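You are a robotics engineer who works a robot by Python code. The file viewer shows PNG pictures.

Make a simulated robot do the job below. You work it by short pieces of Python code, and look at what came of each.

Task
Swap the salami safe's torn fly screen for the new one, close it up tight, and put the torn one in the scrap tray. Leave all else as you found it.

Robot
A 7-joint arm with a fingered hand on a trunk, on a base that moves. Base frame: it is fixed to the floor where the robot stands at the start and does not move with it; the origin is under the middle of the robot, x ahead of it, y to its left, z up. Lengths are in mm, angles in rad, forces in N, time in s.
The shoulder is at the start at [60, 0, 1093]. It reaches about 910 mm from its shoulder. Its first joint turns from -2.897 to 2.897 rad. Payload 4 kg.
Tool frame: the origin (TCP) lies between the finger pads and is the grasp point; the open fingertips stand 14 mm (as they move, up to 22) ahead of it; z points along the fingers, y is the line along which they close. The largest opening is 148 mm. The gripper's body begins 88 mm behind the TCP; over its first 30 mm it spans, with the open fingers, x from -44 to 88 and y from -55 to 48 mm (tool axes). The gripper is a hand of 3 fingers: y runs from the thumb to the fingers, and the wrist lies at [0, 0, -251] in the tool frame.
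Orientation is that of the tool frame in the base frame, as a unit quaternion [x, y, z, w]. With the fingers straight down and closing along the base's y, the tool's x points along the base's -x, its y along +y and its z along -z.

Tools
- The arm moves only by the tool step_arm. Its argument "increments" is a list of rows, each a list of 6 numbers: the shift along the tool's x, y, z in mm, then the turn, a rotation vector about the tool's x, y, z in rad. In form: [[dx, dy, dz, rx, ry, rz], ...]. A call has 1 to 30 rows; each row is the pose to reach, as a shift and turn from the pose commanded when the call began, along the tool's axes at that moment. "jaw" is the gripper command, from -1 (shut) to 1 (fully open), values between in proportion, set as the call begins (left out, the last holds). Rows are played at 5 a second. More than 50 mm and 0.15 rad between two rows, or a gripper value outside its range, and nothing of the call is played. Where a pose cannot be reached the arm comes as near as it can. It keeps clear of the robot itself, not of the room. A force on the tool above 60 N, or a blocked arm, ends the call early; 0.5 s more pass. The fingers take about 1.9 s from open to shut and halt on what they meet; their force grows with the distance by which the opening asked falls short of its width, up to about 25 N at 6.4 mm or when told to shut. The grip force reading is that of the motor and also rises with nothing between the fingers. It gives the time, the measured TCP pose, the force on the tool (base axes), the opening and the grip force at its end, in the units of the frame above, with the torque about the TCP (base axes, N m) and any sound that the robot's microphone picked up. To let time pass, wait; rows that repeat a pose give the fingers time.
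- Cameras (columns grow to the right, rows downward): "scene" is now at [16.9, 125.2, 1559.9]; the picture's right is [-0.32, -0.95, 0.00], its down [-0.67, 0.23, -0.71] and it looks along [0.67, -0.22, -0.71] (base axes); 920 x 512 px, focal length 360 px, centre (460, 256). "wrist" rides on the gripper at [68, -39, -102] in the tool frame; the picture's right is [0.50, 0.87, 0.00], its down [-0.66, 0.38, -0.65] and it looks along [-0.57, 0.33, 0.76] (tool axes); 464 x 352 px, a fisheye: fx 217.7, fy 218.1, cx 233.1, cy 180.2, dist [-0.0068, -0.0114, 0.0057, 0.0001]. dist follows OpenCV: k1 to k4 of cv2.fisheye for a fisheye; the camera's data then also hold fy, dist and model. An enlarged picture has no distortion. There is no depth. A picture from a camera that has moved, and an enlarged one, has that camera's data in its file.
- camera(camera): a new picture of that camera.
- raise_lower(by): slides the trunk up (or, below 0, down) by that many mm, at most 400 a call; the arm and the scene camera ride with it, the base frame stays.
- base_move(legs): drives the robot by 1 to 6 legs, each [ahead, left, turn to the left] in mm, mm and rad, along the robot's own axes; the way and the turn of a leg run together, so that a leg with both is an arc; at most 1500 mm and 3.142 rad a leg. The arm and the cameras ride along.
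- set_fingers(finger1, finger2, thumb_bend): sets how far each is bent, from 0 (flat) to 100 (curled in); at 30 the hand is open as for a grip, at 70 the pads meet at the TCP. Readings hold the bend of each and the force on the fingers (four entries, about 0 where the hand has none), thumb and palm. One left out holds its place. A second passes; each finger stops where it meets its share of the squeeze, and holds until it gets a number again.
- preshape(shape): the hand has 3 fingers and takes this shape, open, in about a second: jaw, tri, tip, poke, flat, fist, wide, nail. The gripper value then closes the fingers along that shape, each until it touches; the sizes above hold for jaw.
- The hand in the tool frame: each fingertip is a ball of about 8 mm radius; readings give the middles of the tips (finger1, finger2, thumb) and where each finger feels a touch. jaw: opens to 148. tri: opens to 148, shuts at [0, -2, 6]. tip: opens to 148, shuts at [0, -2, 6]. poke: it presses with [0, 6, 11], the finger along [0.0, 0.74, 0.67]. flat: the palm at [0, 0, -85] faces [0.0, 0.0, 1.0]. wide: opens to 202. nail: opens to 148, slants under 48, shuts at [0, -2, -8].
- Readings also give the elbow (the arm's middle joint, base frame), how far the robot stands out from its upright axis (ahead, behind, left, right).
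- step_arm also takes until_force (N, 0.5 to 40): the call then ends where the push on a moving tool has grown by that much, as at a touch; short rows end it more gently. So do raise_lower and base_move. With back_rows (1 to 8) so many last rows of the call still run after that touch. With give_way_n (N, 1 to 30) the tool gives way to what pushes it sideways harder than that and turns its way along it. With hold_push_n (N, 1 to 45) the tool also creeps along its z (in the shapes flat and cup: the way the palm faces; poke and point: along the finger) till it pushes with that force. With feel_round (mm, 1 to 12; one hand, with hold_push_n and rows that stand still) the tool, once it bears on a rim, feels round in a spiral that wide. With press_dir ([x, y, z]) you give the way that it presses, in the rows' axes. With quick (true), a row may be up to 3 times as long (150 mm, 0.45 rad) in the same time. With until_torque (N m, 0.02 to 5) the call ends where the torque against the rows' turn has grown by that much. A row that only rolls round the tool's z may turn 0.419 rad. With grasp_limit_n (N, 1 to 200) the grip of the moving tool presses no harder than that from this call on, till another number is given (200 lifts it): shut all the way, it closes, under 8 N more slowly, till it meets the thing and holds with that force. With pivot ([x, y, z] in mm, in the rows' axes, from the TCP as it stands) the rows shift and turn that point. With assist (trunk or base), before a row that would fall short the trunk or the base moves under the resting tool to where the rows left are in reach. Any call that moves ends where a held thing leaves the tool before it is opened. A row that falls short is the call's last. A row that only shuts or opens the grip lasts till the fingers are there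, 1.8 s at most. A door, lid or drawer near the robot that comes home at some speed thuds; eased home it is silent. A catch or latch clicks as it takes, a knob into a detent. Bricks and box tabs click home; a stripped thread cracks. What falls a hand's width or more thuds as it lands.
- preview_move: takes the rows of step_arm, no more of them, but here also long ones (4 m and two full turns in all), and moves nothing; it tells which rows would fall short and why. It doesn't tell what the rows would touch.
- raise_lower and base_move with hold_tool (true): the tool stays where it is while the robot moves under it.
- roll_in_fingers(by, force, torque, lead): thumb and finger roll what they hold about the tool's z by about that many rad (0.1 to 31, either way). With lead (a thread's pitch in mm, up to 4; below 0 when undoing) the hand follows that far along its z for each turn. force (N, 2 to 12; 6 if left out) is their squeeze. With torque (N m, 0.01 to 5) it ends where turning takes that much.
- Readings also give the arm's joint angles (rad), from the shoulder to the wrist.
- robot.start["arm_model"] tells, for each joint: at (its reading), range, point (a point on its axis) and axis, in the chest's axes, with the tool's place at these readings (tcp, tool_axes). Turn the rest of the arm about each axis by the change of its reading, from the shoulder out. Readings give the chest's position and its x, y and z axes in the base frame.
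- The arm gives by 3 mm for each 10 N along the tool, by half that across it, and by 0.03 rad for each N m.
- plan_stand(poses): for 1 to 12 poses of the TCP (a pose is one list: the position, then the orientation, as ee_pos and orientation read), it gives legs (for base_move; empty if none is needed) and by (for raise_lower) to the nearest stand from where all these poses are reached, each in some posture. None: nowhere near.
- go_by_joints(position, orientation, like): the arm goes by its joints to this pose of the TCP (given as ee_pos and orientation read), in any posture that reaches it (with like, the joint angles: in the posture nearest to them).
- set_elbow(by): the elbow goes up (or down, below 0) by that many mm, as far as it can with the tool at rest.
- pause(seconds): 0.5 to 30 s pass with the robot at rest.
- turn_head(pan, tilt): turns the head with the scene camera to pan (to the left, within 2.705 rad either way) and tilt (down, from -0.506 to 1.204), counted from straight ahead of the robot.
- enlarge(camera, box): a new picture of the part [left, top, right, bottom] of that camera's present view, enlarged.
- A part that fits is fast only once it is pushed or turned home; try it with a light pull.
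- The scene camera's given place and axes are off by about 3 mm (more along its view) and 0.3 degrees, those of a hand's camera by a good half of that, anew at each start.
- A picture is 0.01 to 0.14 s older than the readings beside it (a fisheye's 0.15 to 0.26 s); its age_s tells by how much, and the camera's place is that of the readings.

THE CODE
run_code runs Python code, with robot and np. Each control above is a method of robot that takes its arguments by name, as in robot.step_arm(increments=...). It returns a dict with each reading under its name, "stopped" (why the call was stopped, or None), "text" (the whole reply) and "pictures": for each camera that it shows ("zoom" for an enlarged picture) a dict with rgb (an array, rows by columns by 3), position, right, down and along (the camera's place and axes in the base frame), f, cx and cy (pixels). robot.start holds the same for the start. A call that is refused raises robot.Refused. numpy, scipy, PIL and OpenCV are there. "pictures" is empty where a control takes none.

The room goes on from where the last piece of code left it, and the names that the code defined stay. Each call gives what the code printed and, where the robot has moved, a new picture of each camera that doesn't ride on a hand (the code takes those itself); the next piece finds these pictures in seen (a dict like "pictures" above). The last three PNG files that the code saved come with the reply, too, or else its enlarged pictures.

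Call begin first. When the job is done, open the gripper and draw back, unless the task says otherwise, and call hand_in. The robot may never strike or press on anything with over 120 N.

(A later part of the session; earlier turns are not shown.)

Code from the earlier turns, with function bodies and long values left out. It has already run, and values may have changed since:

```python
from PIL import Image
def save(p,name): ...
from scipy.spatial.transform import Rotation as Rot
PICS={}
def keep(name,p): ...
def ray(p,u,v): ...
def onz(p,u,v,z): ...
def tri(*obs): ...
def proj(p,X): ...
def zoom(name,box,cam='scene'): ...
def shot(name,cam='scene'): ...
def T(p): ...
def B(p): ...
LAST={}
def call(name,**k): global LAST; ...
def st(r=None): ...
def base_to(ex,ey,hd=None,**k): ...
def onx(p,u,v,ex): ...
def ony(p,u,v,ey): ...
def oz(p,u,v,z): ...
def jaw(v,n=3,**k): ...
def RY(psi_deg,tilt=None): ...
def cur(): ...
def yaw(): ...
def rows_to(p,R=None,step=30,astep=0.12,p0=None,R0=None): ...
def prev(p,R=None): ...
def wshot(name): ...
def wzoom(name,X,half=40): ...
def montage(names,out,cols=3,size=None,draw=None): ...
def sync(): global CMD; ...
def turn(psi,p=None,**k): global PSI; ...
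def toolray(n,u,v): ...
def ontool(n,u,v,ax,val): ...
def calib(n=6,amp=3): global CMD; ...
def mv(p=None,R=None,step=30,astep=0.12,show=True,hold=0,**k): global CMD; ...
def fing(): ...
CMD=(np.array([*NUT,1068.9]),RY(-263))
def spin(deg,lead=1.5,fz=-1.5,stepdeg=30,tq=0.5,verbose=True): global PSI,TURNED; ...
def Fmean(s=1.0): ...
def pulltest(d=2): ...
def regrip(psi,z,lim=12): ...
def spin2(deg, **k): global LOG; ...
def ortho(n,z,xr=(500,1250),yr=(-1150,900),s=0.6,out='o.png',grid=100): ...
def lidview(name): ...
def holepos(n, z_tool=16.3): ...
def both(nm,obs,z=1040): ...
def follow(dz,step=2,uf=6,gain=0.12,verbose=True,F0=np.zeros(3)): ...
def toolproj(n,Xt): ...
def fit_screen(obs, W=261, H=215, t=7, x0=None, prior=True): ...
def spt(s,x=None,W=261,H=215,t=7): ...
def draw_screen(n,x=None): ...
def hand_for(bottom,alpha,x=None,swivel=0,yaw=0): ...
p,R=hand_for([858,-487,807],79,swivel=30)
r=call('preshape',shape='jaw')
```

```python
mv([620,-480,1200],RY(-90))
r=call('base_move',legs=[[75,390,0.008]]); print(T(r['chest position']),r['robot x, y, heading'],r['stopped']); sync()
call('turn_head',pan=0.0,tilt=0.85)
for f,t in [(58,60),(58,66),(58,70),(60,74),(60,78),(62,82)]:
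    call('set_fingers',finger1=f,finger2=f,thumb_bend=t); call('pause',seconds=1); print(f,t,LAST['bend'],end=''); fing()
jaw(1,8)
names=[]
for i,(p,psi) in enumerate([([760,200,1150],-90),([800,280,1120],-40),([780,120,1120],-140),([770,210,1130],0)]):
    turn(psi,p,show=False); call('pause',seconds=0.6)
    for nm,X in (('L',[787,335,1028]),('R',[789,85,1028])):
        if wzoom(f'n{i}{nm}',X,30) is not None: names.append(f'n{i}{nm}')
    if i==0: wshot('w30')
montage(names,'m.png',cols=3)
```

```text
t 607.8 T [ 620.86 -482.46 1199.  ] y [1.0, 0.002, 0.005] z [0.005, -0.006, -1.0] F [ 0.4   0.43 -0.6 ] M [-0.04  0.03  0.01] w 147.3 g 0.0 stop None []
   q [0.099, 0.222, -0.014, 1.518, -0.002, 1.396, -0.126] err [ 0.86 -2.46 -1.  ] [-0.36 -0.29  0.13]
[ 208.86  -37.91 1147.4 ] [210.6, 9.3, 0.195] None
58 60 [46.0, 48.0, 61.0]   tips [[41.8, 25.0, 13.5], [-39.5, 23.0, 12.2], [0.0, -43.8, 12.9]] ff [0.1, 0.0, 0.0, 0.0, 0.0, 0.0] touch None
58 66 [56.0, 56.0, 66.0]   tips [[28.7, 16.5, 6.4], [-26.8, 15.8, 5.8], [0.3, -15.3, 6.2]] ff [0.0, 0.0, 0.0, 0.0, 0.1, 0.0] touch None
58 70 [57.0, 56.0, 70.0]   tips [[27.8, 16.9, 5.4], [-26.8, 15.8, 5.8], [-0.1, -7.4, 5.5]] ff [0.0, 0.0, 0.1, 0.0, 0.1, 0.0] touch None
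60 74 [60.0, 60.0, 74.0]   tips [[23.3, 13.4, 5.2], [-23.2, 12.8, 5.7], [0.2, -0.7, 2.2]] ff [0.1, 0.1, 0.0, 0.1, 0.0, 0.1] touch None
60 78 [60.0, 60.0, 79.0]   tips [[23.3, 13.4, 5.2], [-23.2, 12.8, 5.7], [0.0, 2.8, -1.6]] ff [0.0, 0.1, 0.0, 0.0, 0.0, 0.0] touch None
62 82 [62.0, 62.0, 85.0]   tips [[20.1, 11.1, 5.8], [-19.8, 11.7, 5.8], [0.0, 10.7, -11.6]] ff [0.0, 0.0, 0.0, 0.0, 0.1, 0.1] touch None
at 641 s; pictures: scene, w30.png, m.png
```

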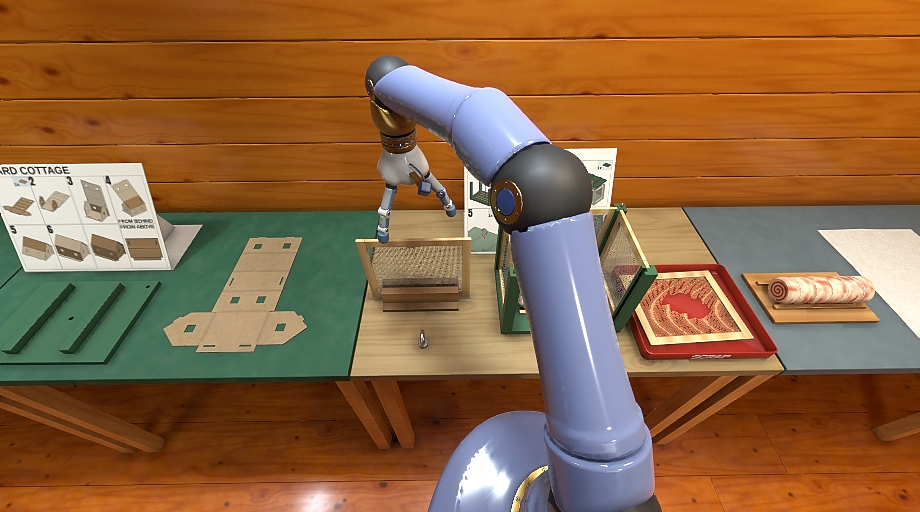

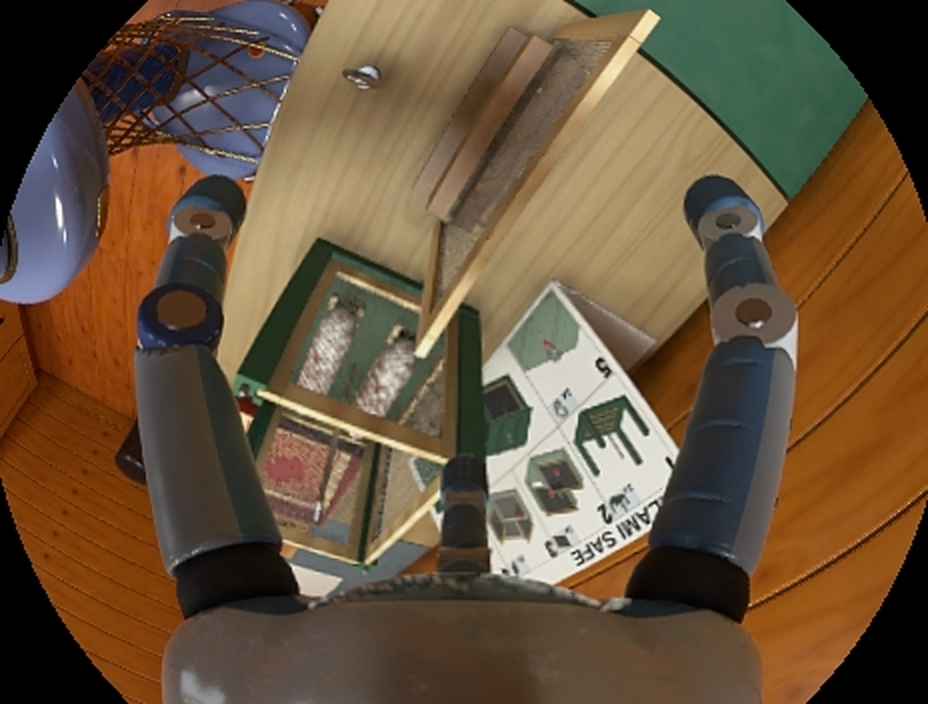

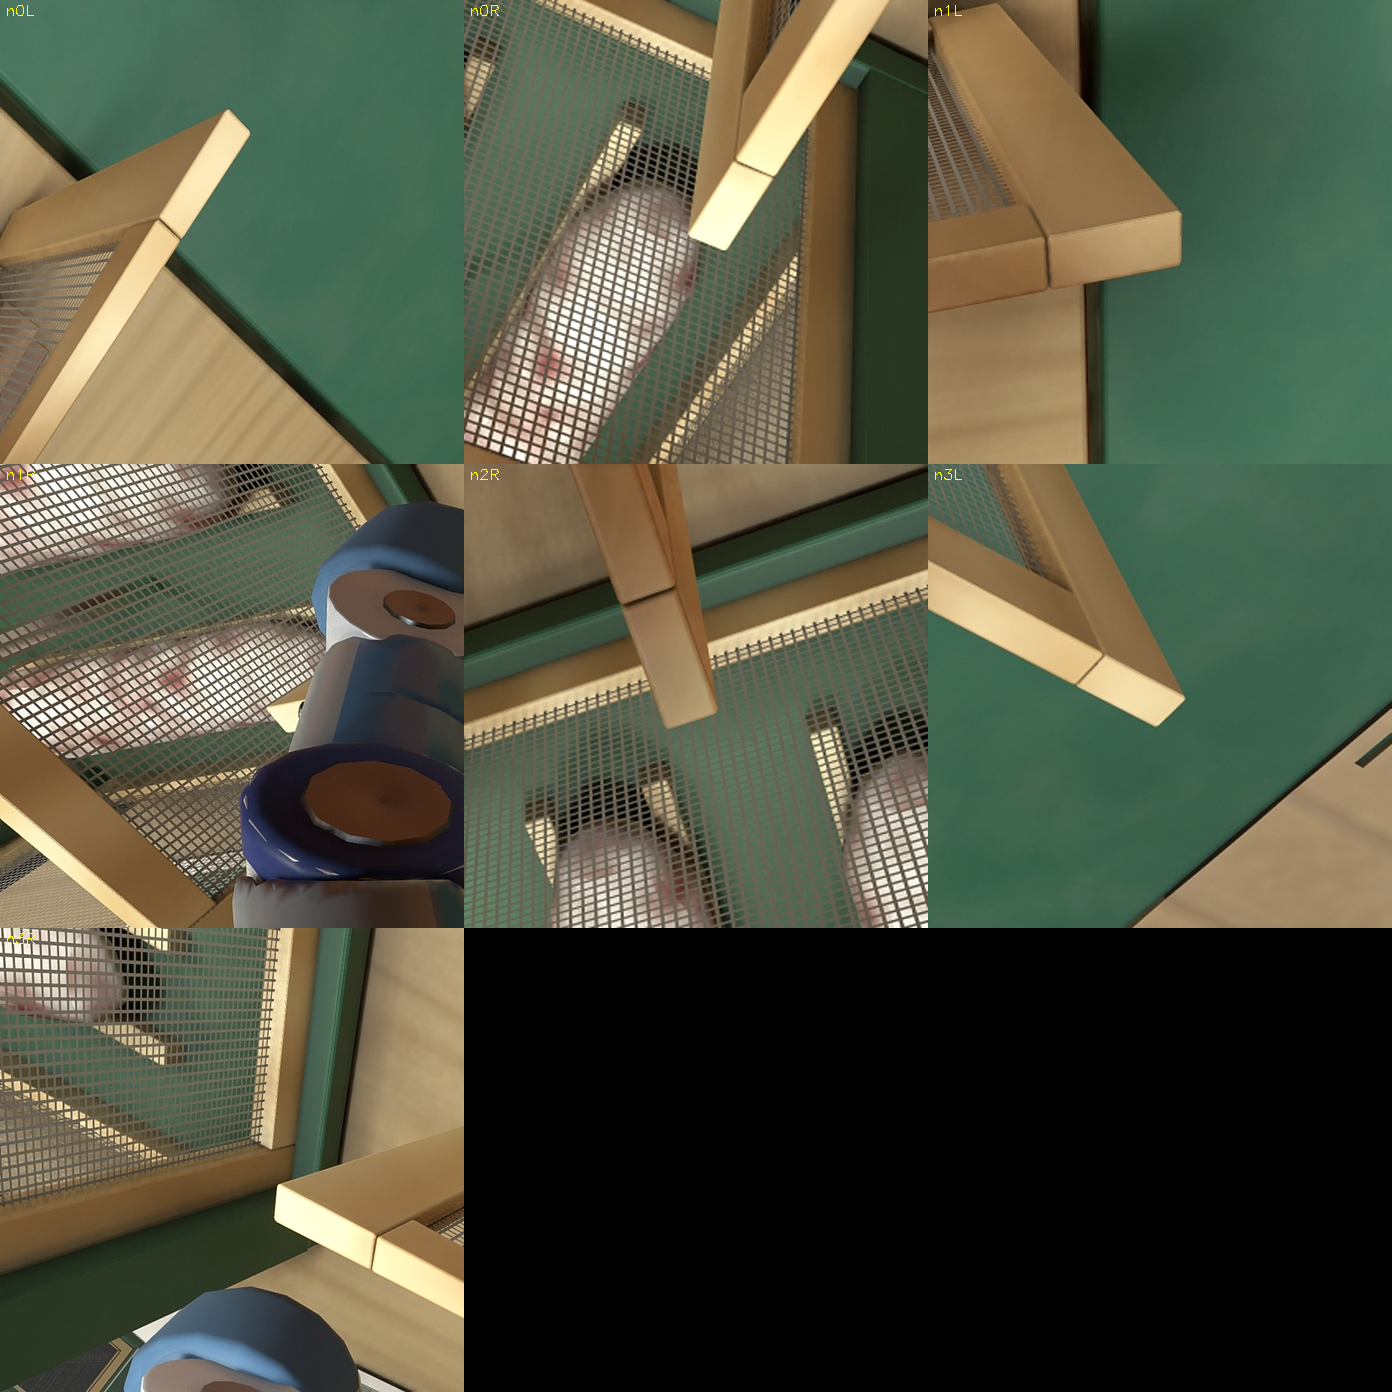

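```python
both('L front',[('n0L',228,109),('n1L',253,211),('n3L',258,235)],1027)
both('L back',[('n0L',251,133),('n1L',253,264),('n3L',229,263)],1027)
both('R front',[('n0R',224,236),('n2R',203,265),('n3R',277,255),('n1R',268,246)],1027)
both('R back',[('n0R',261,251),('n2R',254,246),('n3R',274,292),('n1R',287,268)],1027)
zoom('z30',[345,225,485,325]); wshot('w31'); wzoom('rk',[785,110,830],40); Image.fromarray(PICS['rk']['rgb']).resize((928,928),Image.LANCZOS).save('rk.png')
```

```text
L front [ 782.38  341.1  1027.58] [0.7, 0.8, 0.1] | on z: [[783.2, 341.6], [781.8, 340.9], [782.7, 341.6]]
L back [ 789.92  341.43 1027.32] [0.7, 0.7, 0.0] | on z: [[790.7, 341.9], [789.3, 341.2], [790.1, 341.7]]
R front [ 785.75   83.67 1027.86] [0.9, 0.8, 0.8, 0.5] | on z: [[786.9, 82.5], [785.3, 82.3], [785.5, 84.0], [785.8, 83.5]]
R back [ 793.01   83.93 1027.91] [1.0, 0.6, 0.6, 0.8] | on z: [[794.3, 82.6], [792.8, 82.7], [793.1, 84.2], [792.5, 83.7]]
at 642 s; pictures: scene, z30.png, w31.png, rk.png
```

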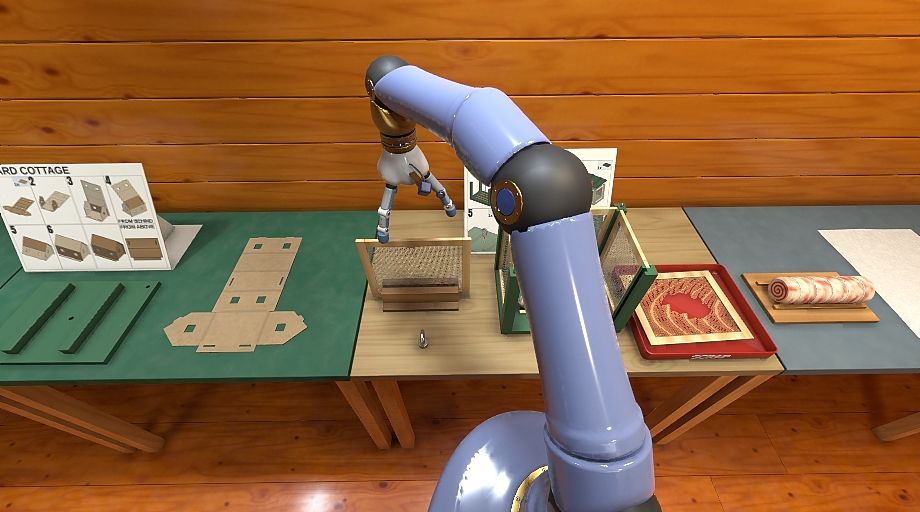

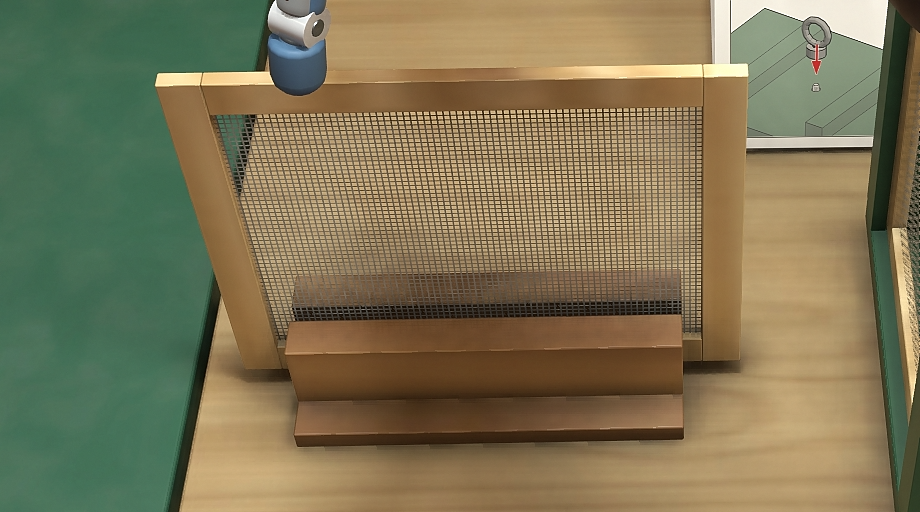

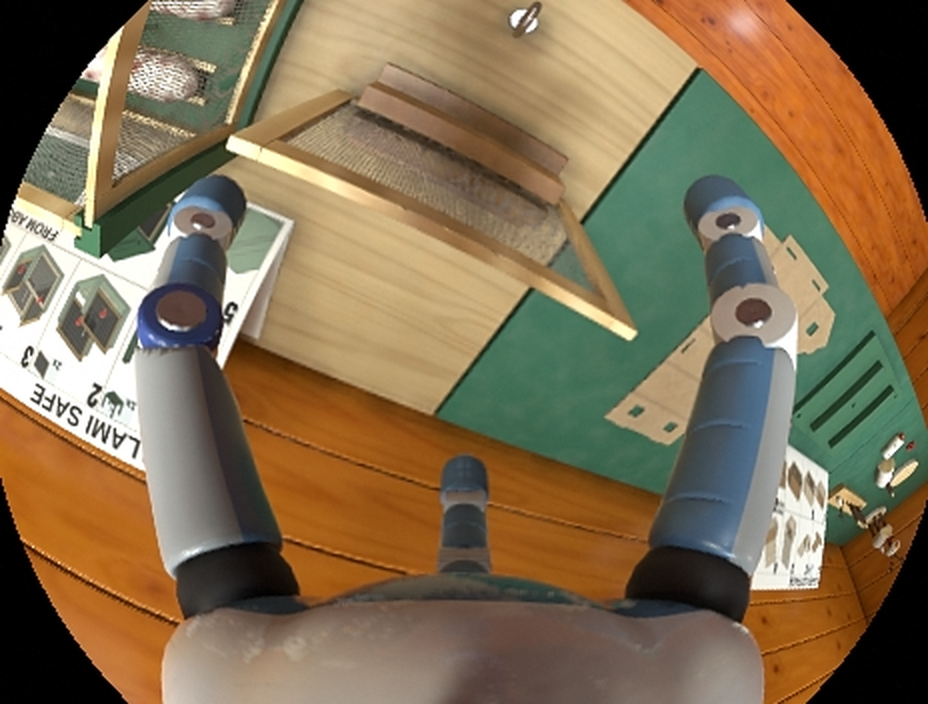

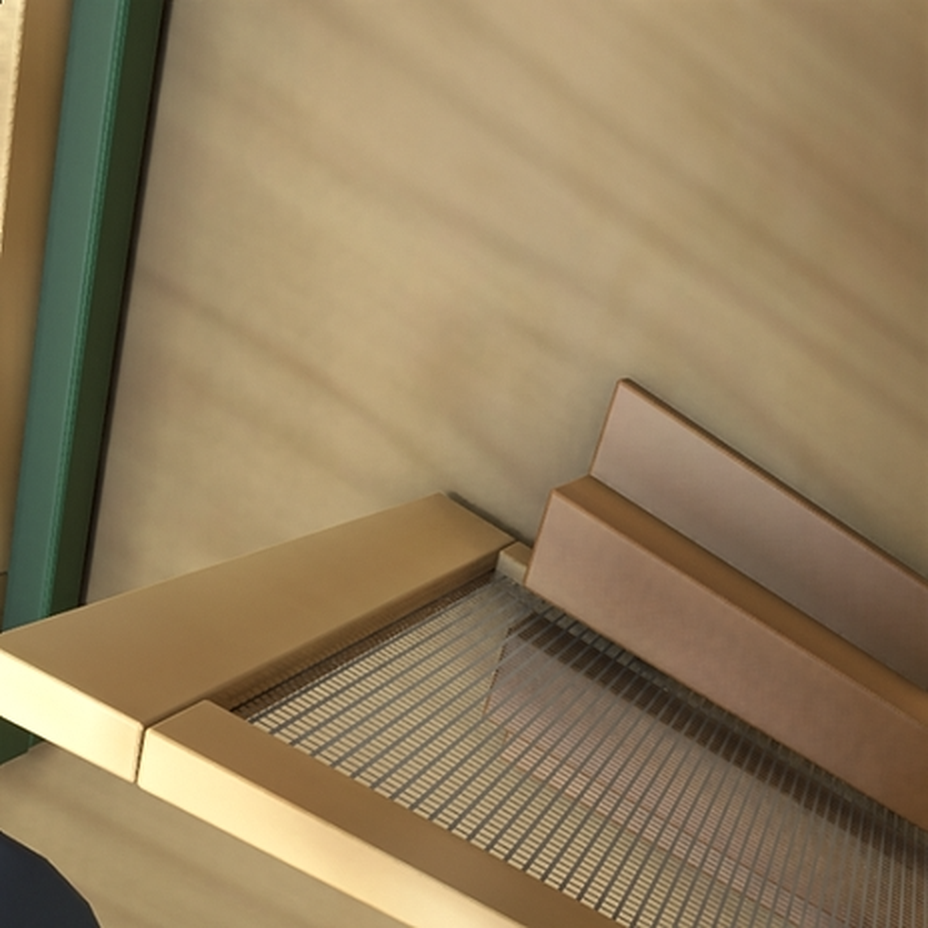

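```python
turn(-89.3,[786,212.5,1080],jaw=-0.3,grasp_limit_n=14)
calib()
r=mv([786,212.5,1024.5],step=5,until_force=3)
call('set_fingers',finger1=61,finger2=61); call('pause',seconds=1); fing(); print(LAST['bend'],T(LAST['wrist_force']))
call('set_fingers',thumb_bend=69); call('pause',seconds=1); fing(); print(LAST['bend'],T(LAST['wrist_force']))
call('set_fingers',thumb_bend=72); call('pause',seconds=1); fing(); print(LAST['bend'],T(LAST['wrist_force']),LAST['wrist_torque'])
wshot('w32');
```

```text
t 644.3 T [ 785.92  210.33 1079.2 ] y [1.0, 0.012, -0.002] z [-0.002, -0.001, -1.0] F [ 0.29 -0.06  0.2 ] M [ 0.01 -0.01  0.03] w 51.4 g 0.0 stop None []
   q [-0.405, 0.738, 0.106, 1.079, -0.073, 1.332, 0.478] err [-0.08 -2.17 -0.8 ] [-0.07  0.09  0.  ]
calib mean [-0.42 -1.09 -0.3 ] [-0.08  0.13  0.16] sd [0.68 0.59 0.31] [0.03 0.06 0.  ]
t 651.0 T [ 786.04  212.86 1025.3 ] y [1.0, 0.015, -0.004] z [-0.004, -0.001, -1.0] F [ 0.43 -0.4  -1.3 ] M [ 0.01 -0.01 -0.04] w 51.3 g 0.1 stop None []
   q [-0.407, 0.784, 0.101, 1.168, -0.077, 1.196, 0.483] err [0.04 0.36 0.8 ] [-0.06  0.25  0.16]
   tips [[22.2, 12.9, 6.6], [-22.0, 12.2, 5.5], [0.0, -33.2, 6.1]] ff [0.0, 0.0, 0.0, 0.0, 0.0, 0.0] touch None
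[61.0, 61.0, 56.0] [ 0.18 -0.14  1.2 ]
   tips [[22.2, 12.9, 6.6], [-20.4, 13.5, 6.0], [0.5, -10.4, 5.6]] ff [0.3, 0.3, 0.1, 0.0, 0.6, 0.1] touch [[21.2, 6.3, 5.7], [-20.9, 5.3, 5.8], [0.9, -2.8, 5.3]]
[61.0, 61.0, 69.0] [ 0.76 -0.26  0.4 ]
   tips [[21.0, 12.9, 4.9], [-20.7, 12.7, 6.4], [-0.8, -6.4, 3.3]] ff [4.8, 4.8, 0.0, 0.0, 9.4, 0.0] touch [[20.3, 7.4, 5.1], [-20.8, 8.9, 5.7], [-0.4, -0.4, 4.1]]
[61.0, 61.0, 69.0] [ 0.06  0.29 -0.3 ] [0.01, -0.01, 0.03]
at 658 s; pictures: scene, w32.png
```

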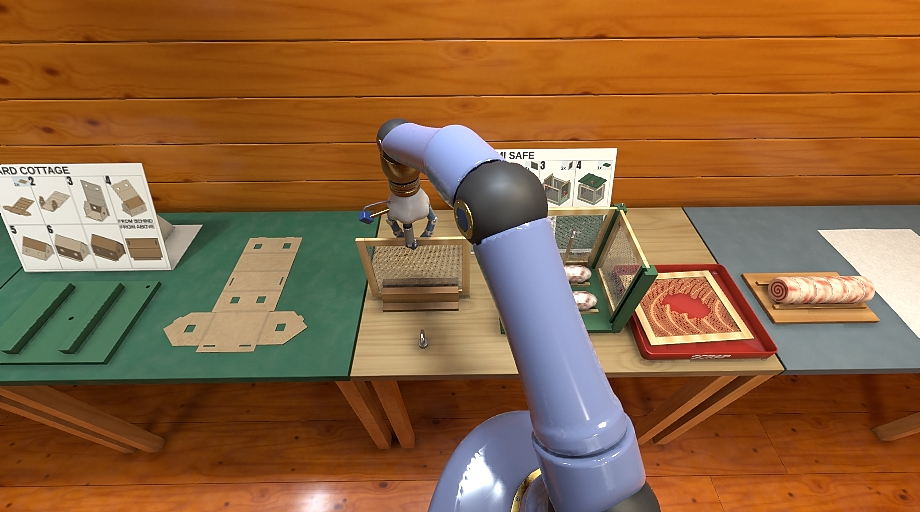

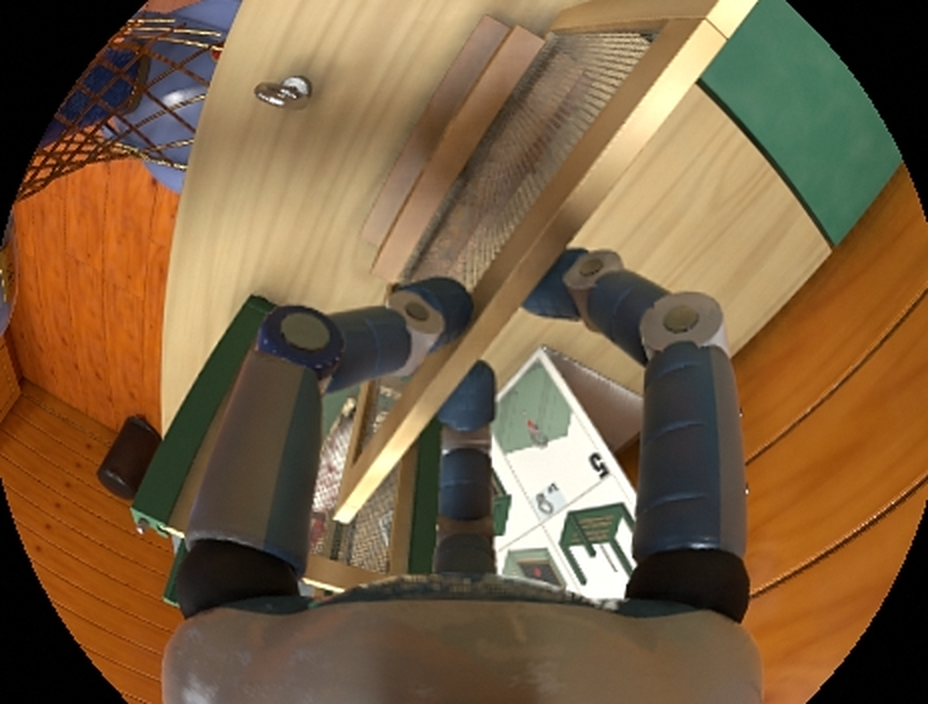

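```python
for dz in [4,10,20,25,25]:
    if follow(dz,step=max(1,dz/6),uf=4): break
fing(); wshot('w33'); zoom('z33',[340,190,490,325]);
```

```text
cmd [ 786.   212.5 1028.5] at [ 786.35  214.32 1026.3 ] F [ 0.02 -0.41 -1.4 ] M [-0.01 -0.01  0.01] w 13.3 None
cmd [ 786.   212.5 1038.5] at [ 786.55  214.79 1037.5 ] F [ 1.08  0.28 -2.  ] M [ 0.02 -0.   -0.01] w 13.3 None
cmd [ 786.13  212.5  1058.5 ] at [ 786.18  215.48 1057.7 ] F [-0.51 -0.51  0.  ] M [-0.03 -0.04  0.02] w 13.3 None
cmd [ 786.13  212.5  1083.5 ] at [ 787.24  213.22 1083.3 ] F [-0.01  0.92 -1.4 ] M [-0.01  0.02 -0.01] w 13.2 None
cmd [ 786.13  212.5  1108.5 ] at [ 786.38  213.5  1109.  ] F [-0.2   0.04 -1.  ] M [0. 0. 0.] w 13.2 None
   tips [[21.1, 13.9, 4.2], [-22.4, 14.3, 6.5], [-0.2, -5.1, 4.1]] ff [5.2, 5.2, 0.0, 0.0, 10.3, 0.0] touch [[20.9, 8.2, 4.5], [-21.9, 7.9, 5.0], [0.4, -0.3, 4.3]]
at 669 s; pictures: scene, w33.png, z33.png
```

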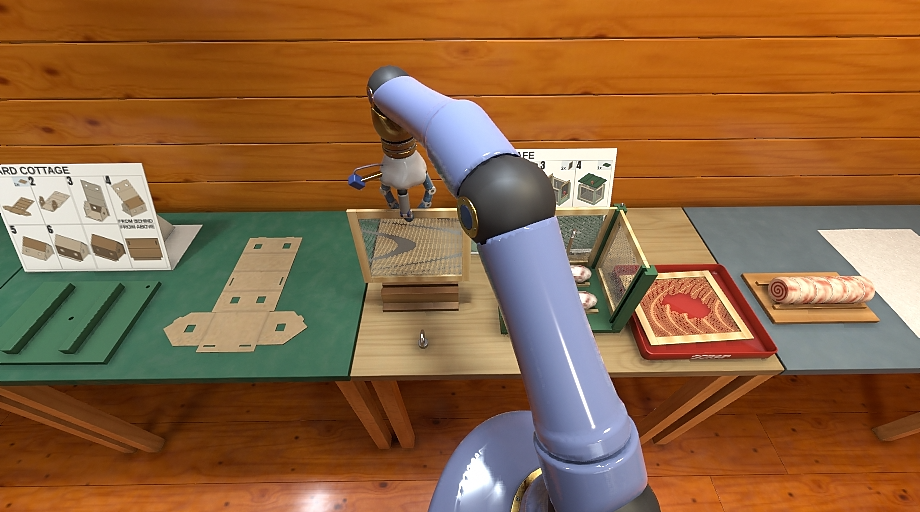

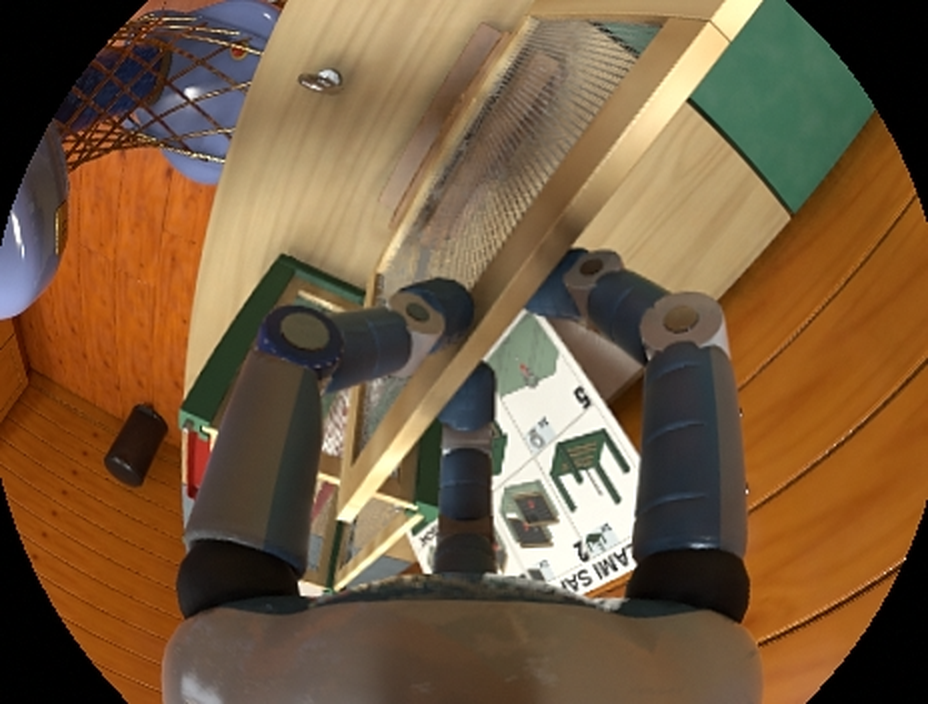

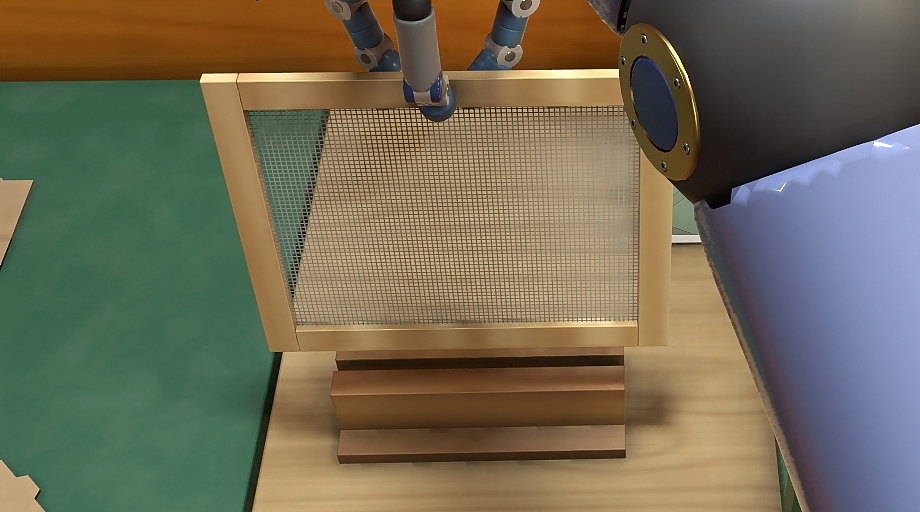

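```python
mv([680,212,1160],step=12)
mv([650,190,1285],step=12)
mv([683,-144,1280],RY(-89.8),step=14); fing()
call('turn_head',pan=-0.35,tilt=0.8)
shot('s34'); wshot('w34');
```

```text
t 671.1 T [ 680.41  212.86 1159.5 ] y [1.0, 0.007, 0.0] z [0.0, 0.0, -1.0] F [-0.26 -0.25 -0.4 ] M [ 0.    0.   -0.01] w 13.2 g 10.7 stop None []
   q [-0.468, 0.386, 0.126, 1.408, -0.051, 1.349, 0.579] err [ 0.41  0.86 -0.5 ] [ 0.   -0.   -0.32]
t 673.6 T [ 649.97  191.84 1286.9 ] y [1.0, 0.007, 0.0] z [0.0, 0.0, -1.0] F [-0.57  0.22 -0.5 ] M [-0.01 -0.03 -0.01] w 13.2 g 10.5 stop None []
   q [-0.463, 0.283, 0.131, 1.168, -0.038, 1.691, 0.565] err [-0.03  1.84  1.9 ] [ 0.   -0.   -0.32]
t 678.9 T [ 681.34 -143.06 1279.5 ] y [1.0, 0.007, -0.003] z [-0.003, 0.0, -1.0] F [ 1.26  0.66 -1.3 ] M [ 0.02 -0.01 -0.06] w 13.2 g 10.1 stop None []
   q [0.099, 0.215, -0.175, 1.285, 0.038, 1.646, -0.284] err [-1.66  0.94 -0.5 ] [0.02 0.16 0.18]
   tips [[21.1, 13.9, 4.2], [-22.4, 14.3, 6.5], [0.2, -5.0, 2.2]] ff [5.2, 5.1, 0.1, 0.0, 10.3, 0.0] touch [[21.0, 8.0, 5.0], [-22.0, 7.9, 5.0], [-0.2, 0.0, 3.6]]
at 681 s; pictures: scene, s34.png, w34.png
```

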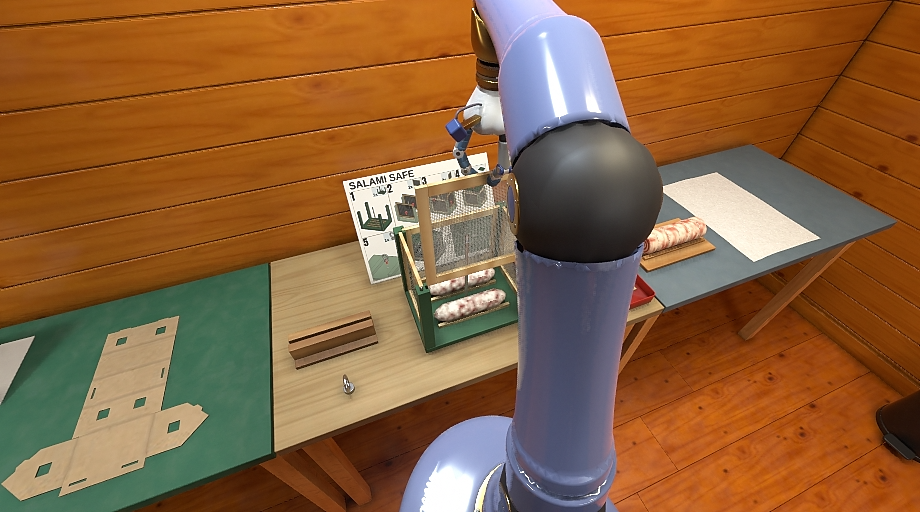

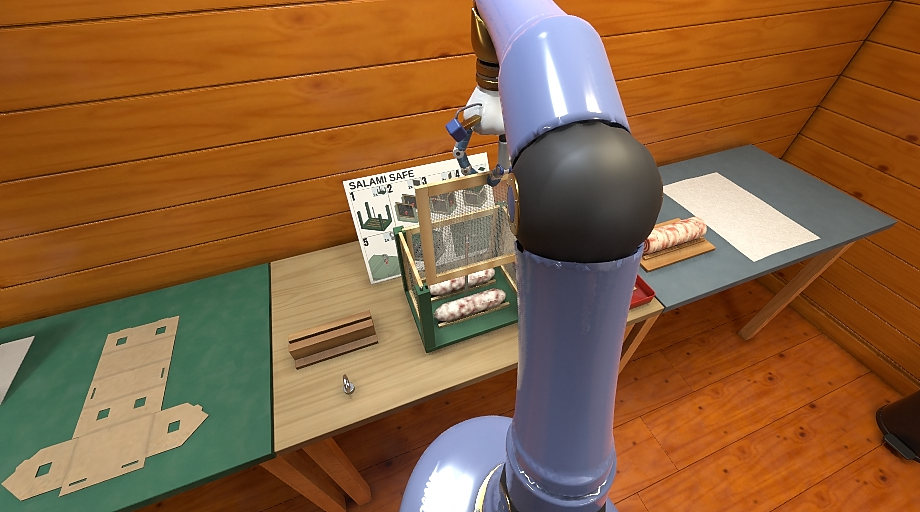

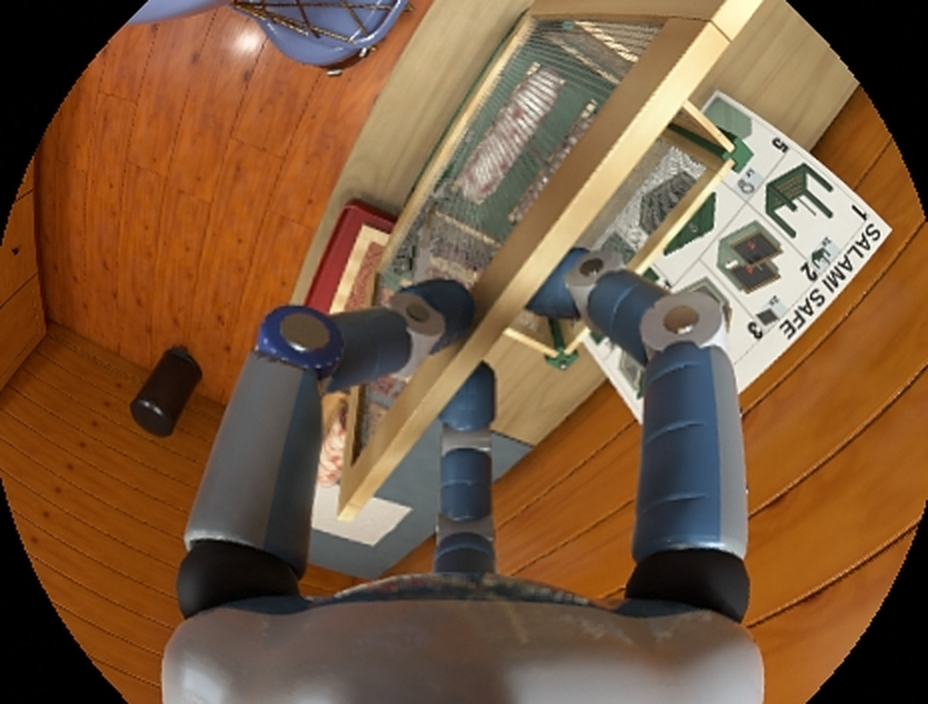

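```python
r=call('set_elbow',by=-90); print(r['text'].split('\n')[-3:],r['elbow'],r['joint angles']); st(); print(cur()[0]-CMD[0])
q=zoom('z35',[390,160,590,350]); q['tool']=cur()
```

```text
['chest position: [211.3, 5.5, 1148.3]', 'chest axes: [[0.981, 0.1941, 0.0001], [-0.1941, 0.981, 0.0], [-0.0001, 0.0, 1.0]]', 'head pan, tilt: [-0.351, 0.801]'] [466.2, 170.6, 1377.1] [-0.614, 0.859, -1.888, 1.288, 0.909, 1.991, -0.949]
t 682.9 T [ 680.65 -143.42 1278.6 ] y [1.0, 0.002, 0.001] z [0.001, -0.002, -1.0] F [-0.31  0.47 -0.6 ] M [0.   0.02 0.  ] w 13.2 g 10.5 stop None []
[-2.35  0.58 -1.4 ]
at 683 s; pictures: scene, z35.png
```

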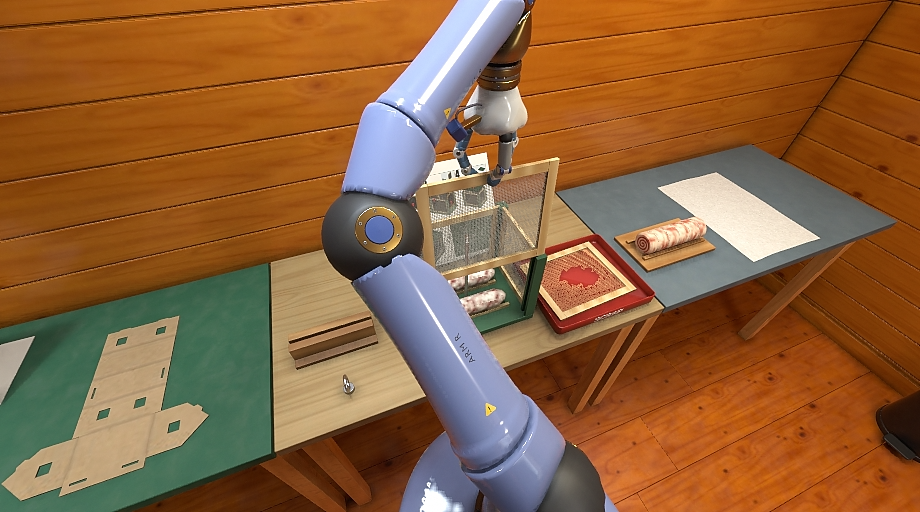

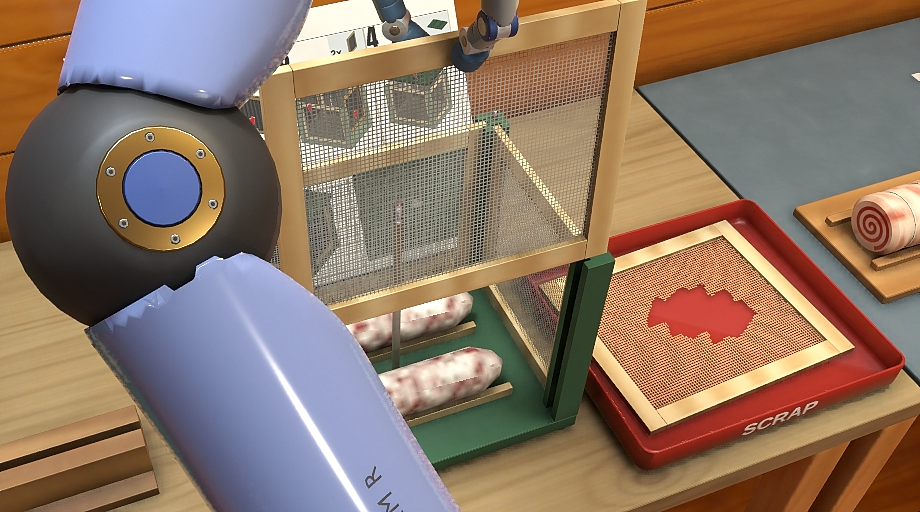

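```python
def szoom(name,X,half=20):
    p=robot.camera(camera='scene')['pictures']['scene']; u,v=proj(p,B(X))
    q=robot.enlarge(camera='scene',box=[int(round(x)) for x in [u-half*1.797,v-half,u+half*1.797,v+half]])['pictures']['zoom']; q['tool']=cur(); PICS[name]=q; return q
def wz(name,u,v,half=22):
    u=np.clip(u,half,464-half); v=np.clip(v,half,352-half)
    q=robot.enlarge(camera='wrist',box=[int(round(x)) for x in [u-half,v-half,u+half,v+half]])['pictures']['zoom']; q['tool']=cur(); PICS[name]=q; return q
call('pause',seconds=0.5)
szoom('aR',[678,-272,1050]); szoom('aTR',[685,-272,1283])
wz('bR',192,135); wz('bL',268,20); wz('bTR',172,255); wz('bTL',362,20)
r=call('set_elbow',by=90); call('pause',seconds=0.5); print(r['elbow'],r['joint angles'])
szoom('aL',[678,-14,1050]); szoom('aTL',[685,-14,1283])
montage(['aL','aR','aTL','aTR'],'m1.png',cols=2); montage(['bL','bR','bTL','bTR'],'m2.png',cols=2)
```

```text
[384.9, 71.4, 1461.9] [-0.497, 0.325, -1.012, 1.286, 0.276, 1.676, -0.469]
at 686 s; pictures: scene, m1.png, m2.png
```

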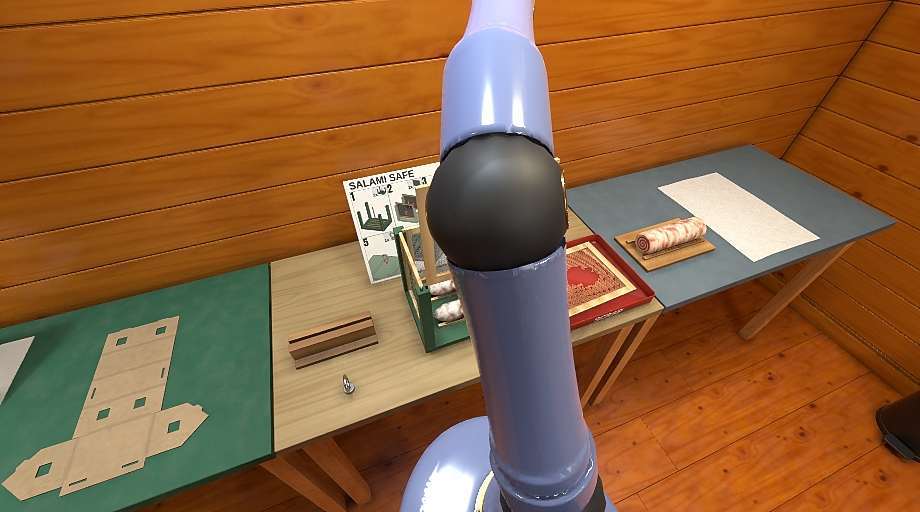

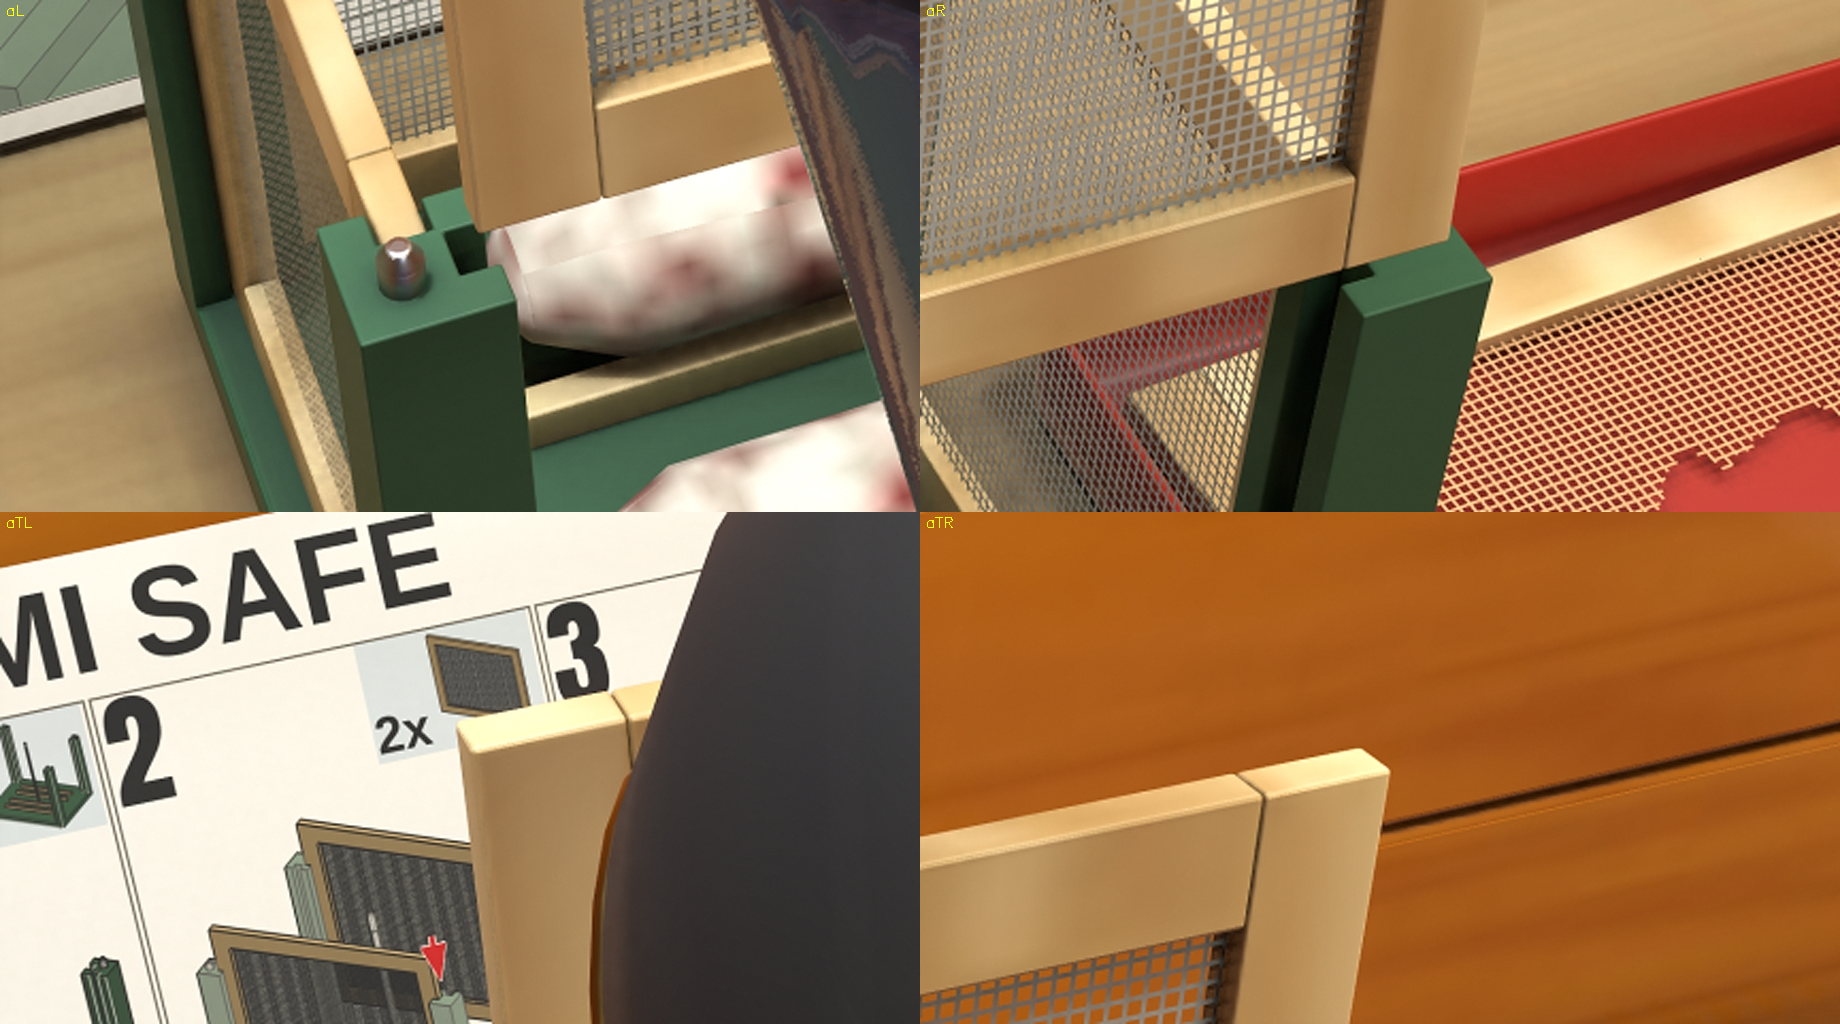

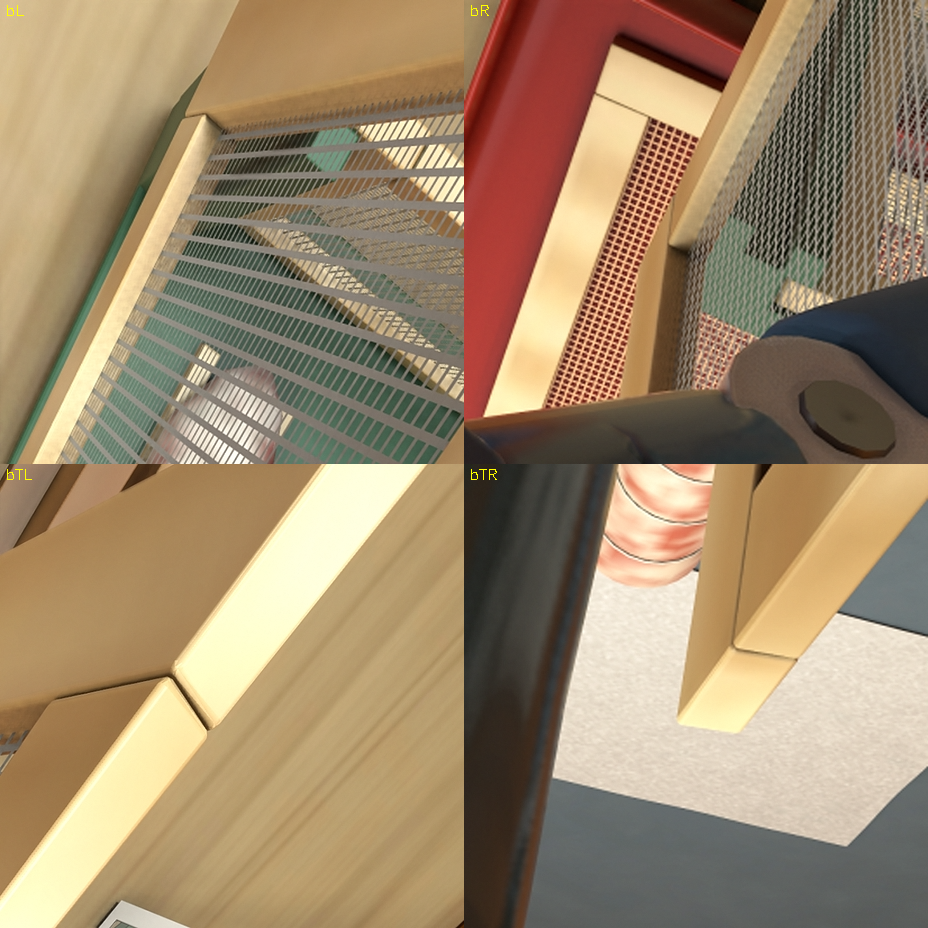

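```python
ZP=1038.3
LP={'outer':[671.1,6.7,ZP],'fi':[671.4,-18.7,ZP],'bo':[696.6,7.0,ZP],'gf':[679.1,-12.0,ZP],'gb':[689.0,-11.6,ZP]}
RP={'outer':[672.8,-294.6,ZP],'fi':[672.6,-269.2,ZP],'bo':[698.3,-294.4,ZP],'gf':[680.2,-275.4,ZP],'gb':[690.0,-275.9,ZP]}
def tie(n,pairs,also=()):
    d=np.array([np.array(uv)-proj(n,B(X)) for X,uv in pairs]); print(n,'offs',d.tolist() and d.round(0).tolist()); m=d.mean(0)
    for k in (n,*also): PICS[k]['cx']+=m[0]; PICS[k]['cy']+=m[1]
tie('aL',[(LP['outer'],(362,349)),(LP['fi'],(515,300)),(LP['bo'],(318,229)),(LP['gf'],(460,276)),(LP['gb'],(443,231))],['aTL'])
tie('aR',[(RP['outer'],(571,278)),(RP['fi'],(445,316)),(RP['gf'],(455,276))],['aTR'])
W,H,tk=260,215,7
sx=(W/2-20)/(W/2); sz=(H-20)/H
obsw=[('bTR',(-1,-1,0),213,258),('bTR',(-1,1,0),276,270),('bTR',(-sx,-1,0),271,184),('bTR',(-sx,1,0),334,195),
('bTL',(sx,-1,0),172,210),('bTL',(sx,1,0),212,268),('bL',(sx,-1,1),187,118),('bL',(sx,-1,sz),204,114),('bR',(-sx,-1,1),209,195),('bR',(-sx,-1,sz),206,243)]
obss=[('aL',(1,-1,1),481,232),('aL',(sx,-1,1),603,197),('aL',(sx,-1,sz),597,109),('aR',(-1,-1,1),530,240),('aR',(-sx,-1,1),425,268),('aR',(-sx,-1,sz),434,176),
('aTL',(1,-1,0),471,243),('aTR',(-1,-1,0),470,259)]
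for oo in (obsw,obsw+obss):
  for H_ in (213,216,219):
    xs=fit_screen(oo,H=H_,prior=False)
    P,R=cur(); print('   H',H_,'bottom L,R',P+R@spt((1,0,1),xs,260,H_),P+R@spt((-1,0,1),xs,260,H_))
```

```text
aL offs [[5.0, -17.0], [4.0, -19.0], [7.0, -19.0], [4.0, -19.0], [7.0, -20.0]]
aR offs [[-12.0, -14.0], [-10.0, -15.0], [-9.0, -16.0]]
screen top mid [-2.2   5.71 -2.14] rot deg [5.77 0.88 0.03] res [0.29 0.55 0.34 0.39 0.26 0.21 0.66 1.03 0.28 1.7 ]
   H 213 bottom L,R [ 664.68  -11.74 1071.46] [ 664.6  -271.7  1067.07]
screen top mid [-1.88  5.75 -2.23] rot deg [5.67 0.69 0.09] res [0.32 0.37 0.14 0.15 0.24 0.14 0.59 0.46 0.81 0.76]
   H 216 bottom L,R [ 664.92  -12.07 1068.08] [ 664.63 -272.04 1064.56]
screen top mid [-1.57  5.79 -2.33] rot deg [5.56 0.51 0.14] res [0.57 0.45 0.21 0.18 0.34 0.27 1.23 0.61 1.76 0.2 ]
   H 219 bottom L,R [ 665.16  -12.4  1064.73] [ 664.66 -272.39 1062.06]
screen top mid [-1.67  5.88 -1.72] rot deg [5.94 0.67 0.1 ] res [0.5  0.62 0.63 0.62 0.17 0.26 0.87 0.7  0.5  1.9  0.46 0.23 1.12 0.49 0.41 0.49 0.28 0.92]
   H 213 bottom L,R [ 664.38  -11.96 1070.61] [ 664.04 -271.93 1067.18]
screen top mid [-1.6   5.78 -2.47] rot deg [5.6  0.55 0.14] res [0.62 0.51 0.26 0.26 0.43 0.28 0.62 0.74 0.49 1.21 0.76 0.83 0.27 0.66 1.01 0.41 0.24 0.17]
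   H 216 bottom L,R [ 665.33  -12.32 1067.95] [ 664.81 -272.31 1065.11]
screen top mid [-1.52  5.67 -3.23] rot deg [5.26 0.41 0.19] res [1.45 1.36 1.05 1.11 0.71 0.54 1.53 1.58 1.47 0.94 1.63 1.73 0.58 1.54 1.89 1.2  0.51 0.7 ]
   H 219 bottom L,R [ 666.29  -12.7  1065.29] [ 665.59 -272.69 1063.06]
at 686 s; pictures: none, as the robot has not moved
```

```python
xs=fit_screen(obsw+obss,H=216,prior=False)
def hand_slot(bottom,yaw=0.2,x=None,roll=0):
    x=xs if x is None else x
    Rs=Rot.from_euler('x',roll,degrees=True).as_matrix()@RY(-90+yaw); top=np.array(bottom,float)-Rs@[0,0,216]
    R=Rs@Rot.from_rotvec(x[3:]).as_matrix().T
    return top-R@x[:3],R
p,R=hand_slot([684.6,-143.8,1062]); mv(p,R,step=5,astep=0.02)
calib(amp=2)
p,R=hand_slot([684.6,-143.8,1049]); mv(p,R,step=2,until_force=2)
call('pause',seconds=0.5)
szoom('aL',[682,-14,1044]); wz('bR',192,135); wz('bL',268,20); wz('bTR',172,255); wz('bTL',362,20)
Image.fromarray(PICS['aL']['rgb']).save('aL.png'); montage(['bL','bR','bTL','bTR'],'m2.png',cols=2)
```

```text
screen top mid [-1.6   5.78 -2.47] rot deg [5.6  0.55 0.14] res [0.62 0.51 0.26 0.26 0.43 0.28 0.62 0.74 0.49 1.21 0.76 0.83 0.27 0.66 1.01 0.41 0.24 0.17]
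t 686.9 T [ 679.2 -142.1 1273.8] y [0.995, 0.005, 0.1] z [0.1, -0.009, -0.995] F [ 0.4   0.43 -0.8 ] M [ 0.01 -0.03 -0.01] w 13.3 g 10.3 stop None []
   q [-0.616, 0.197, -1.028, 1.428, 0.201, 1.513, -0.412] err [ 0.11  0.16 -1.16] [ 0.03 -0.14 -0.11]
calib mean [-0.25  1.47 -0.26] [ 0.03 -0.14 -0.09] sd [0.76 0.79 0.63] [0.   0.   0.03]
t 692.8 T [ 677.96 -142.14 1261.5 ] y [0.995, 0.005, 0.1] z [0.1, -0.009, -0.995] F [-0.19  1.06 -0.7 ] M [-0.05 -0.02  0.01] w 13.2 g 10.7 stop None []
   q [-0.613, 0.19, -1.018, 1.47, 0.192, 1.473, -0.412] err [-1.12  0.11 -0.46] [ 0.03 -0.14 -0.11]
at 693 s; pictures: scene, aL.png, m2.png
```

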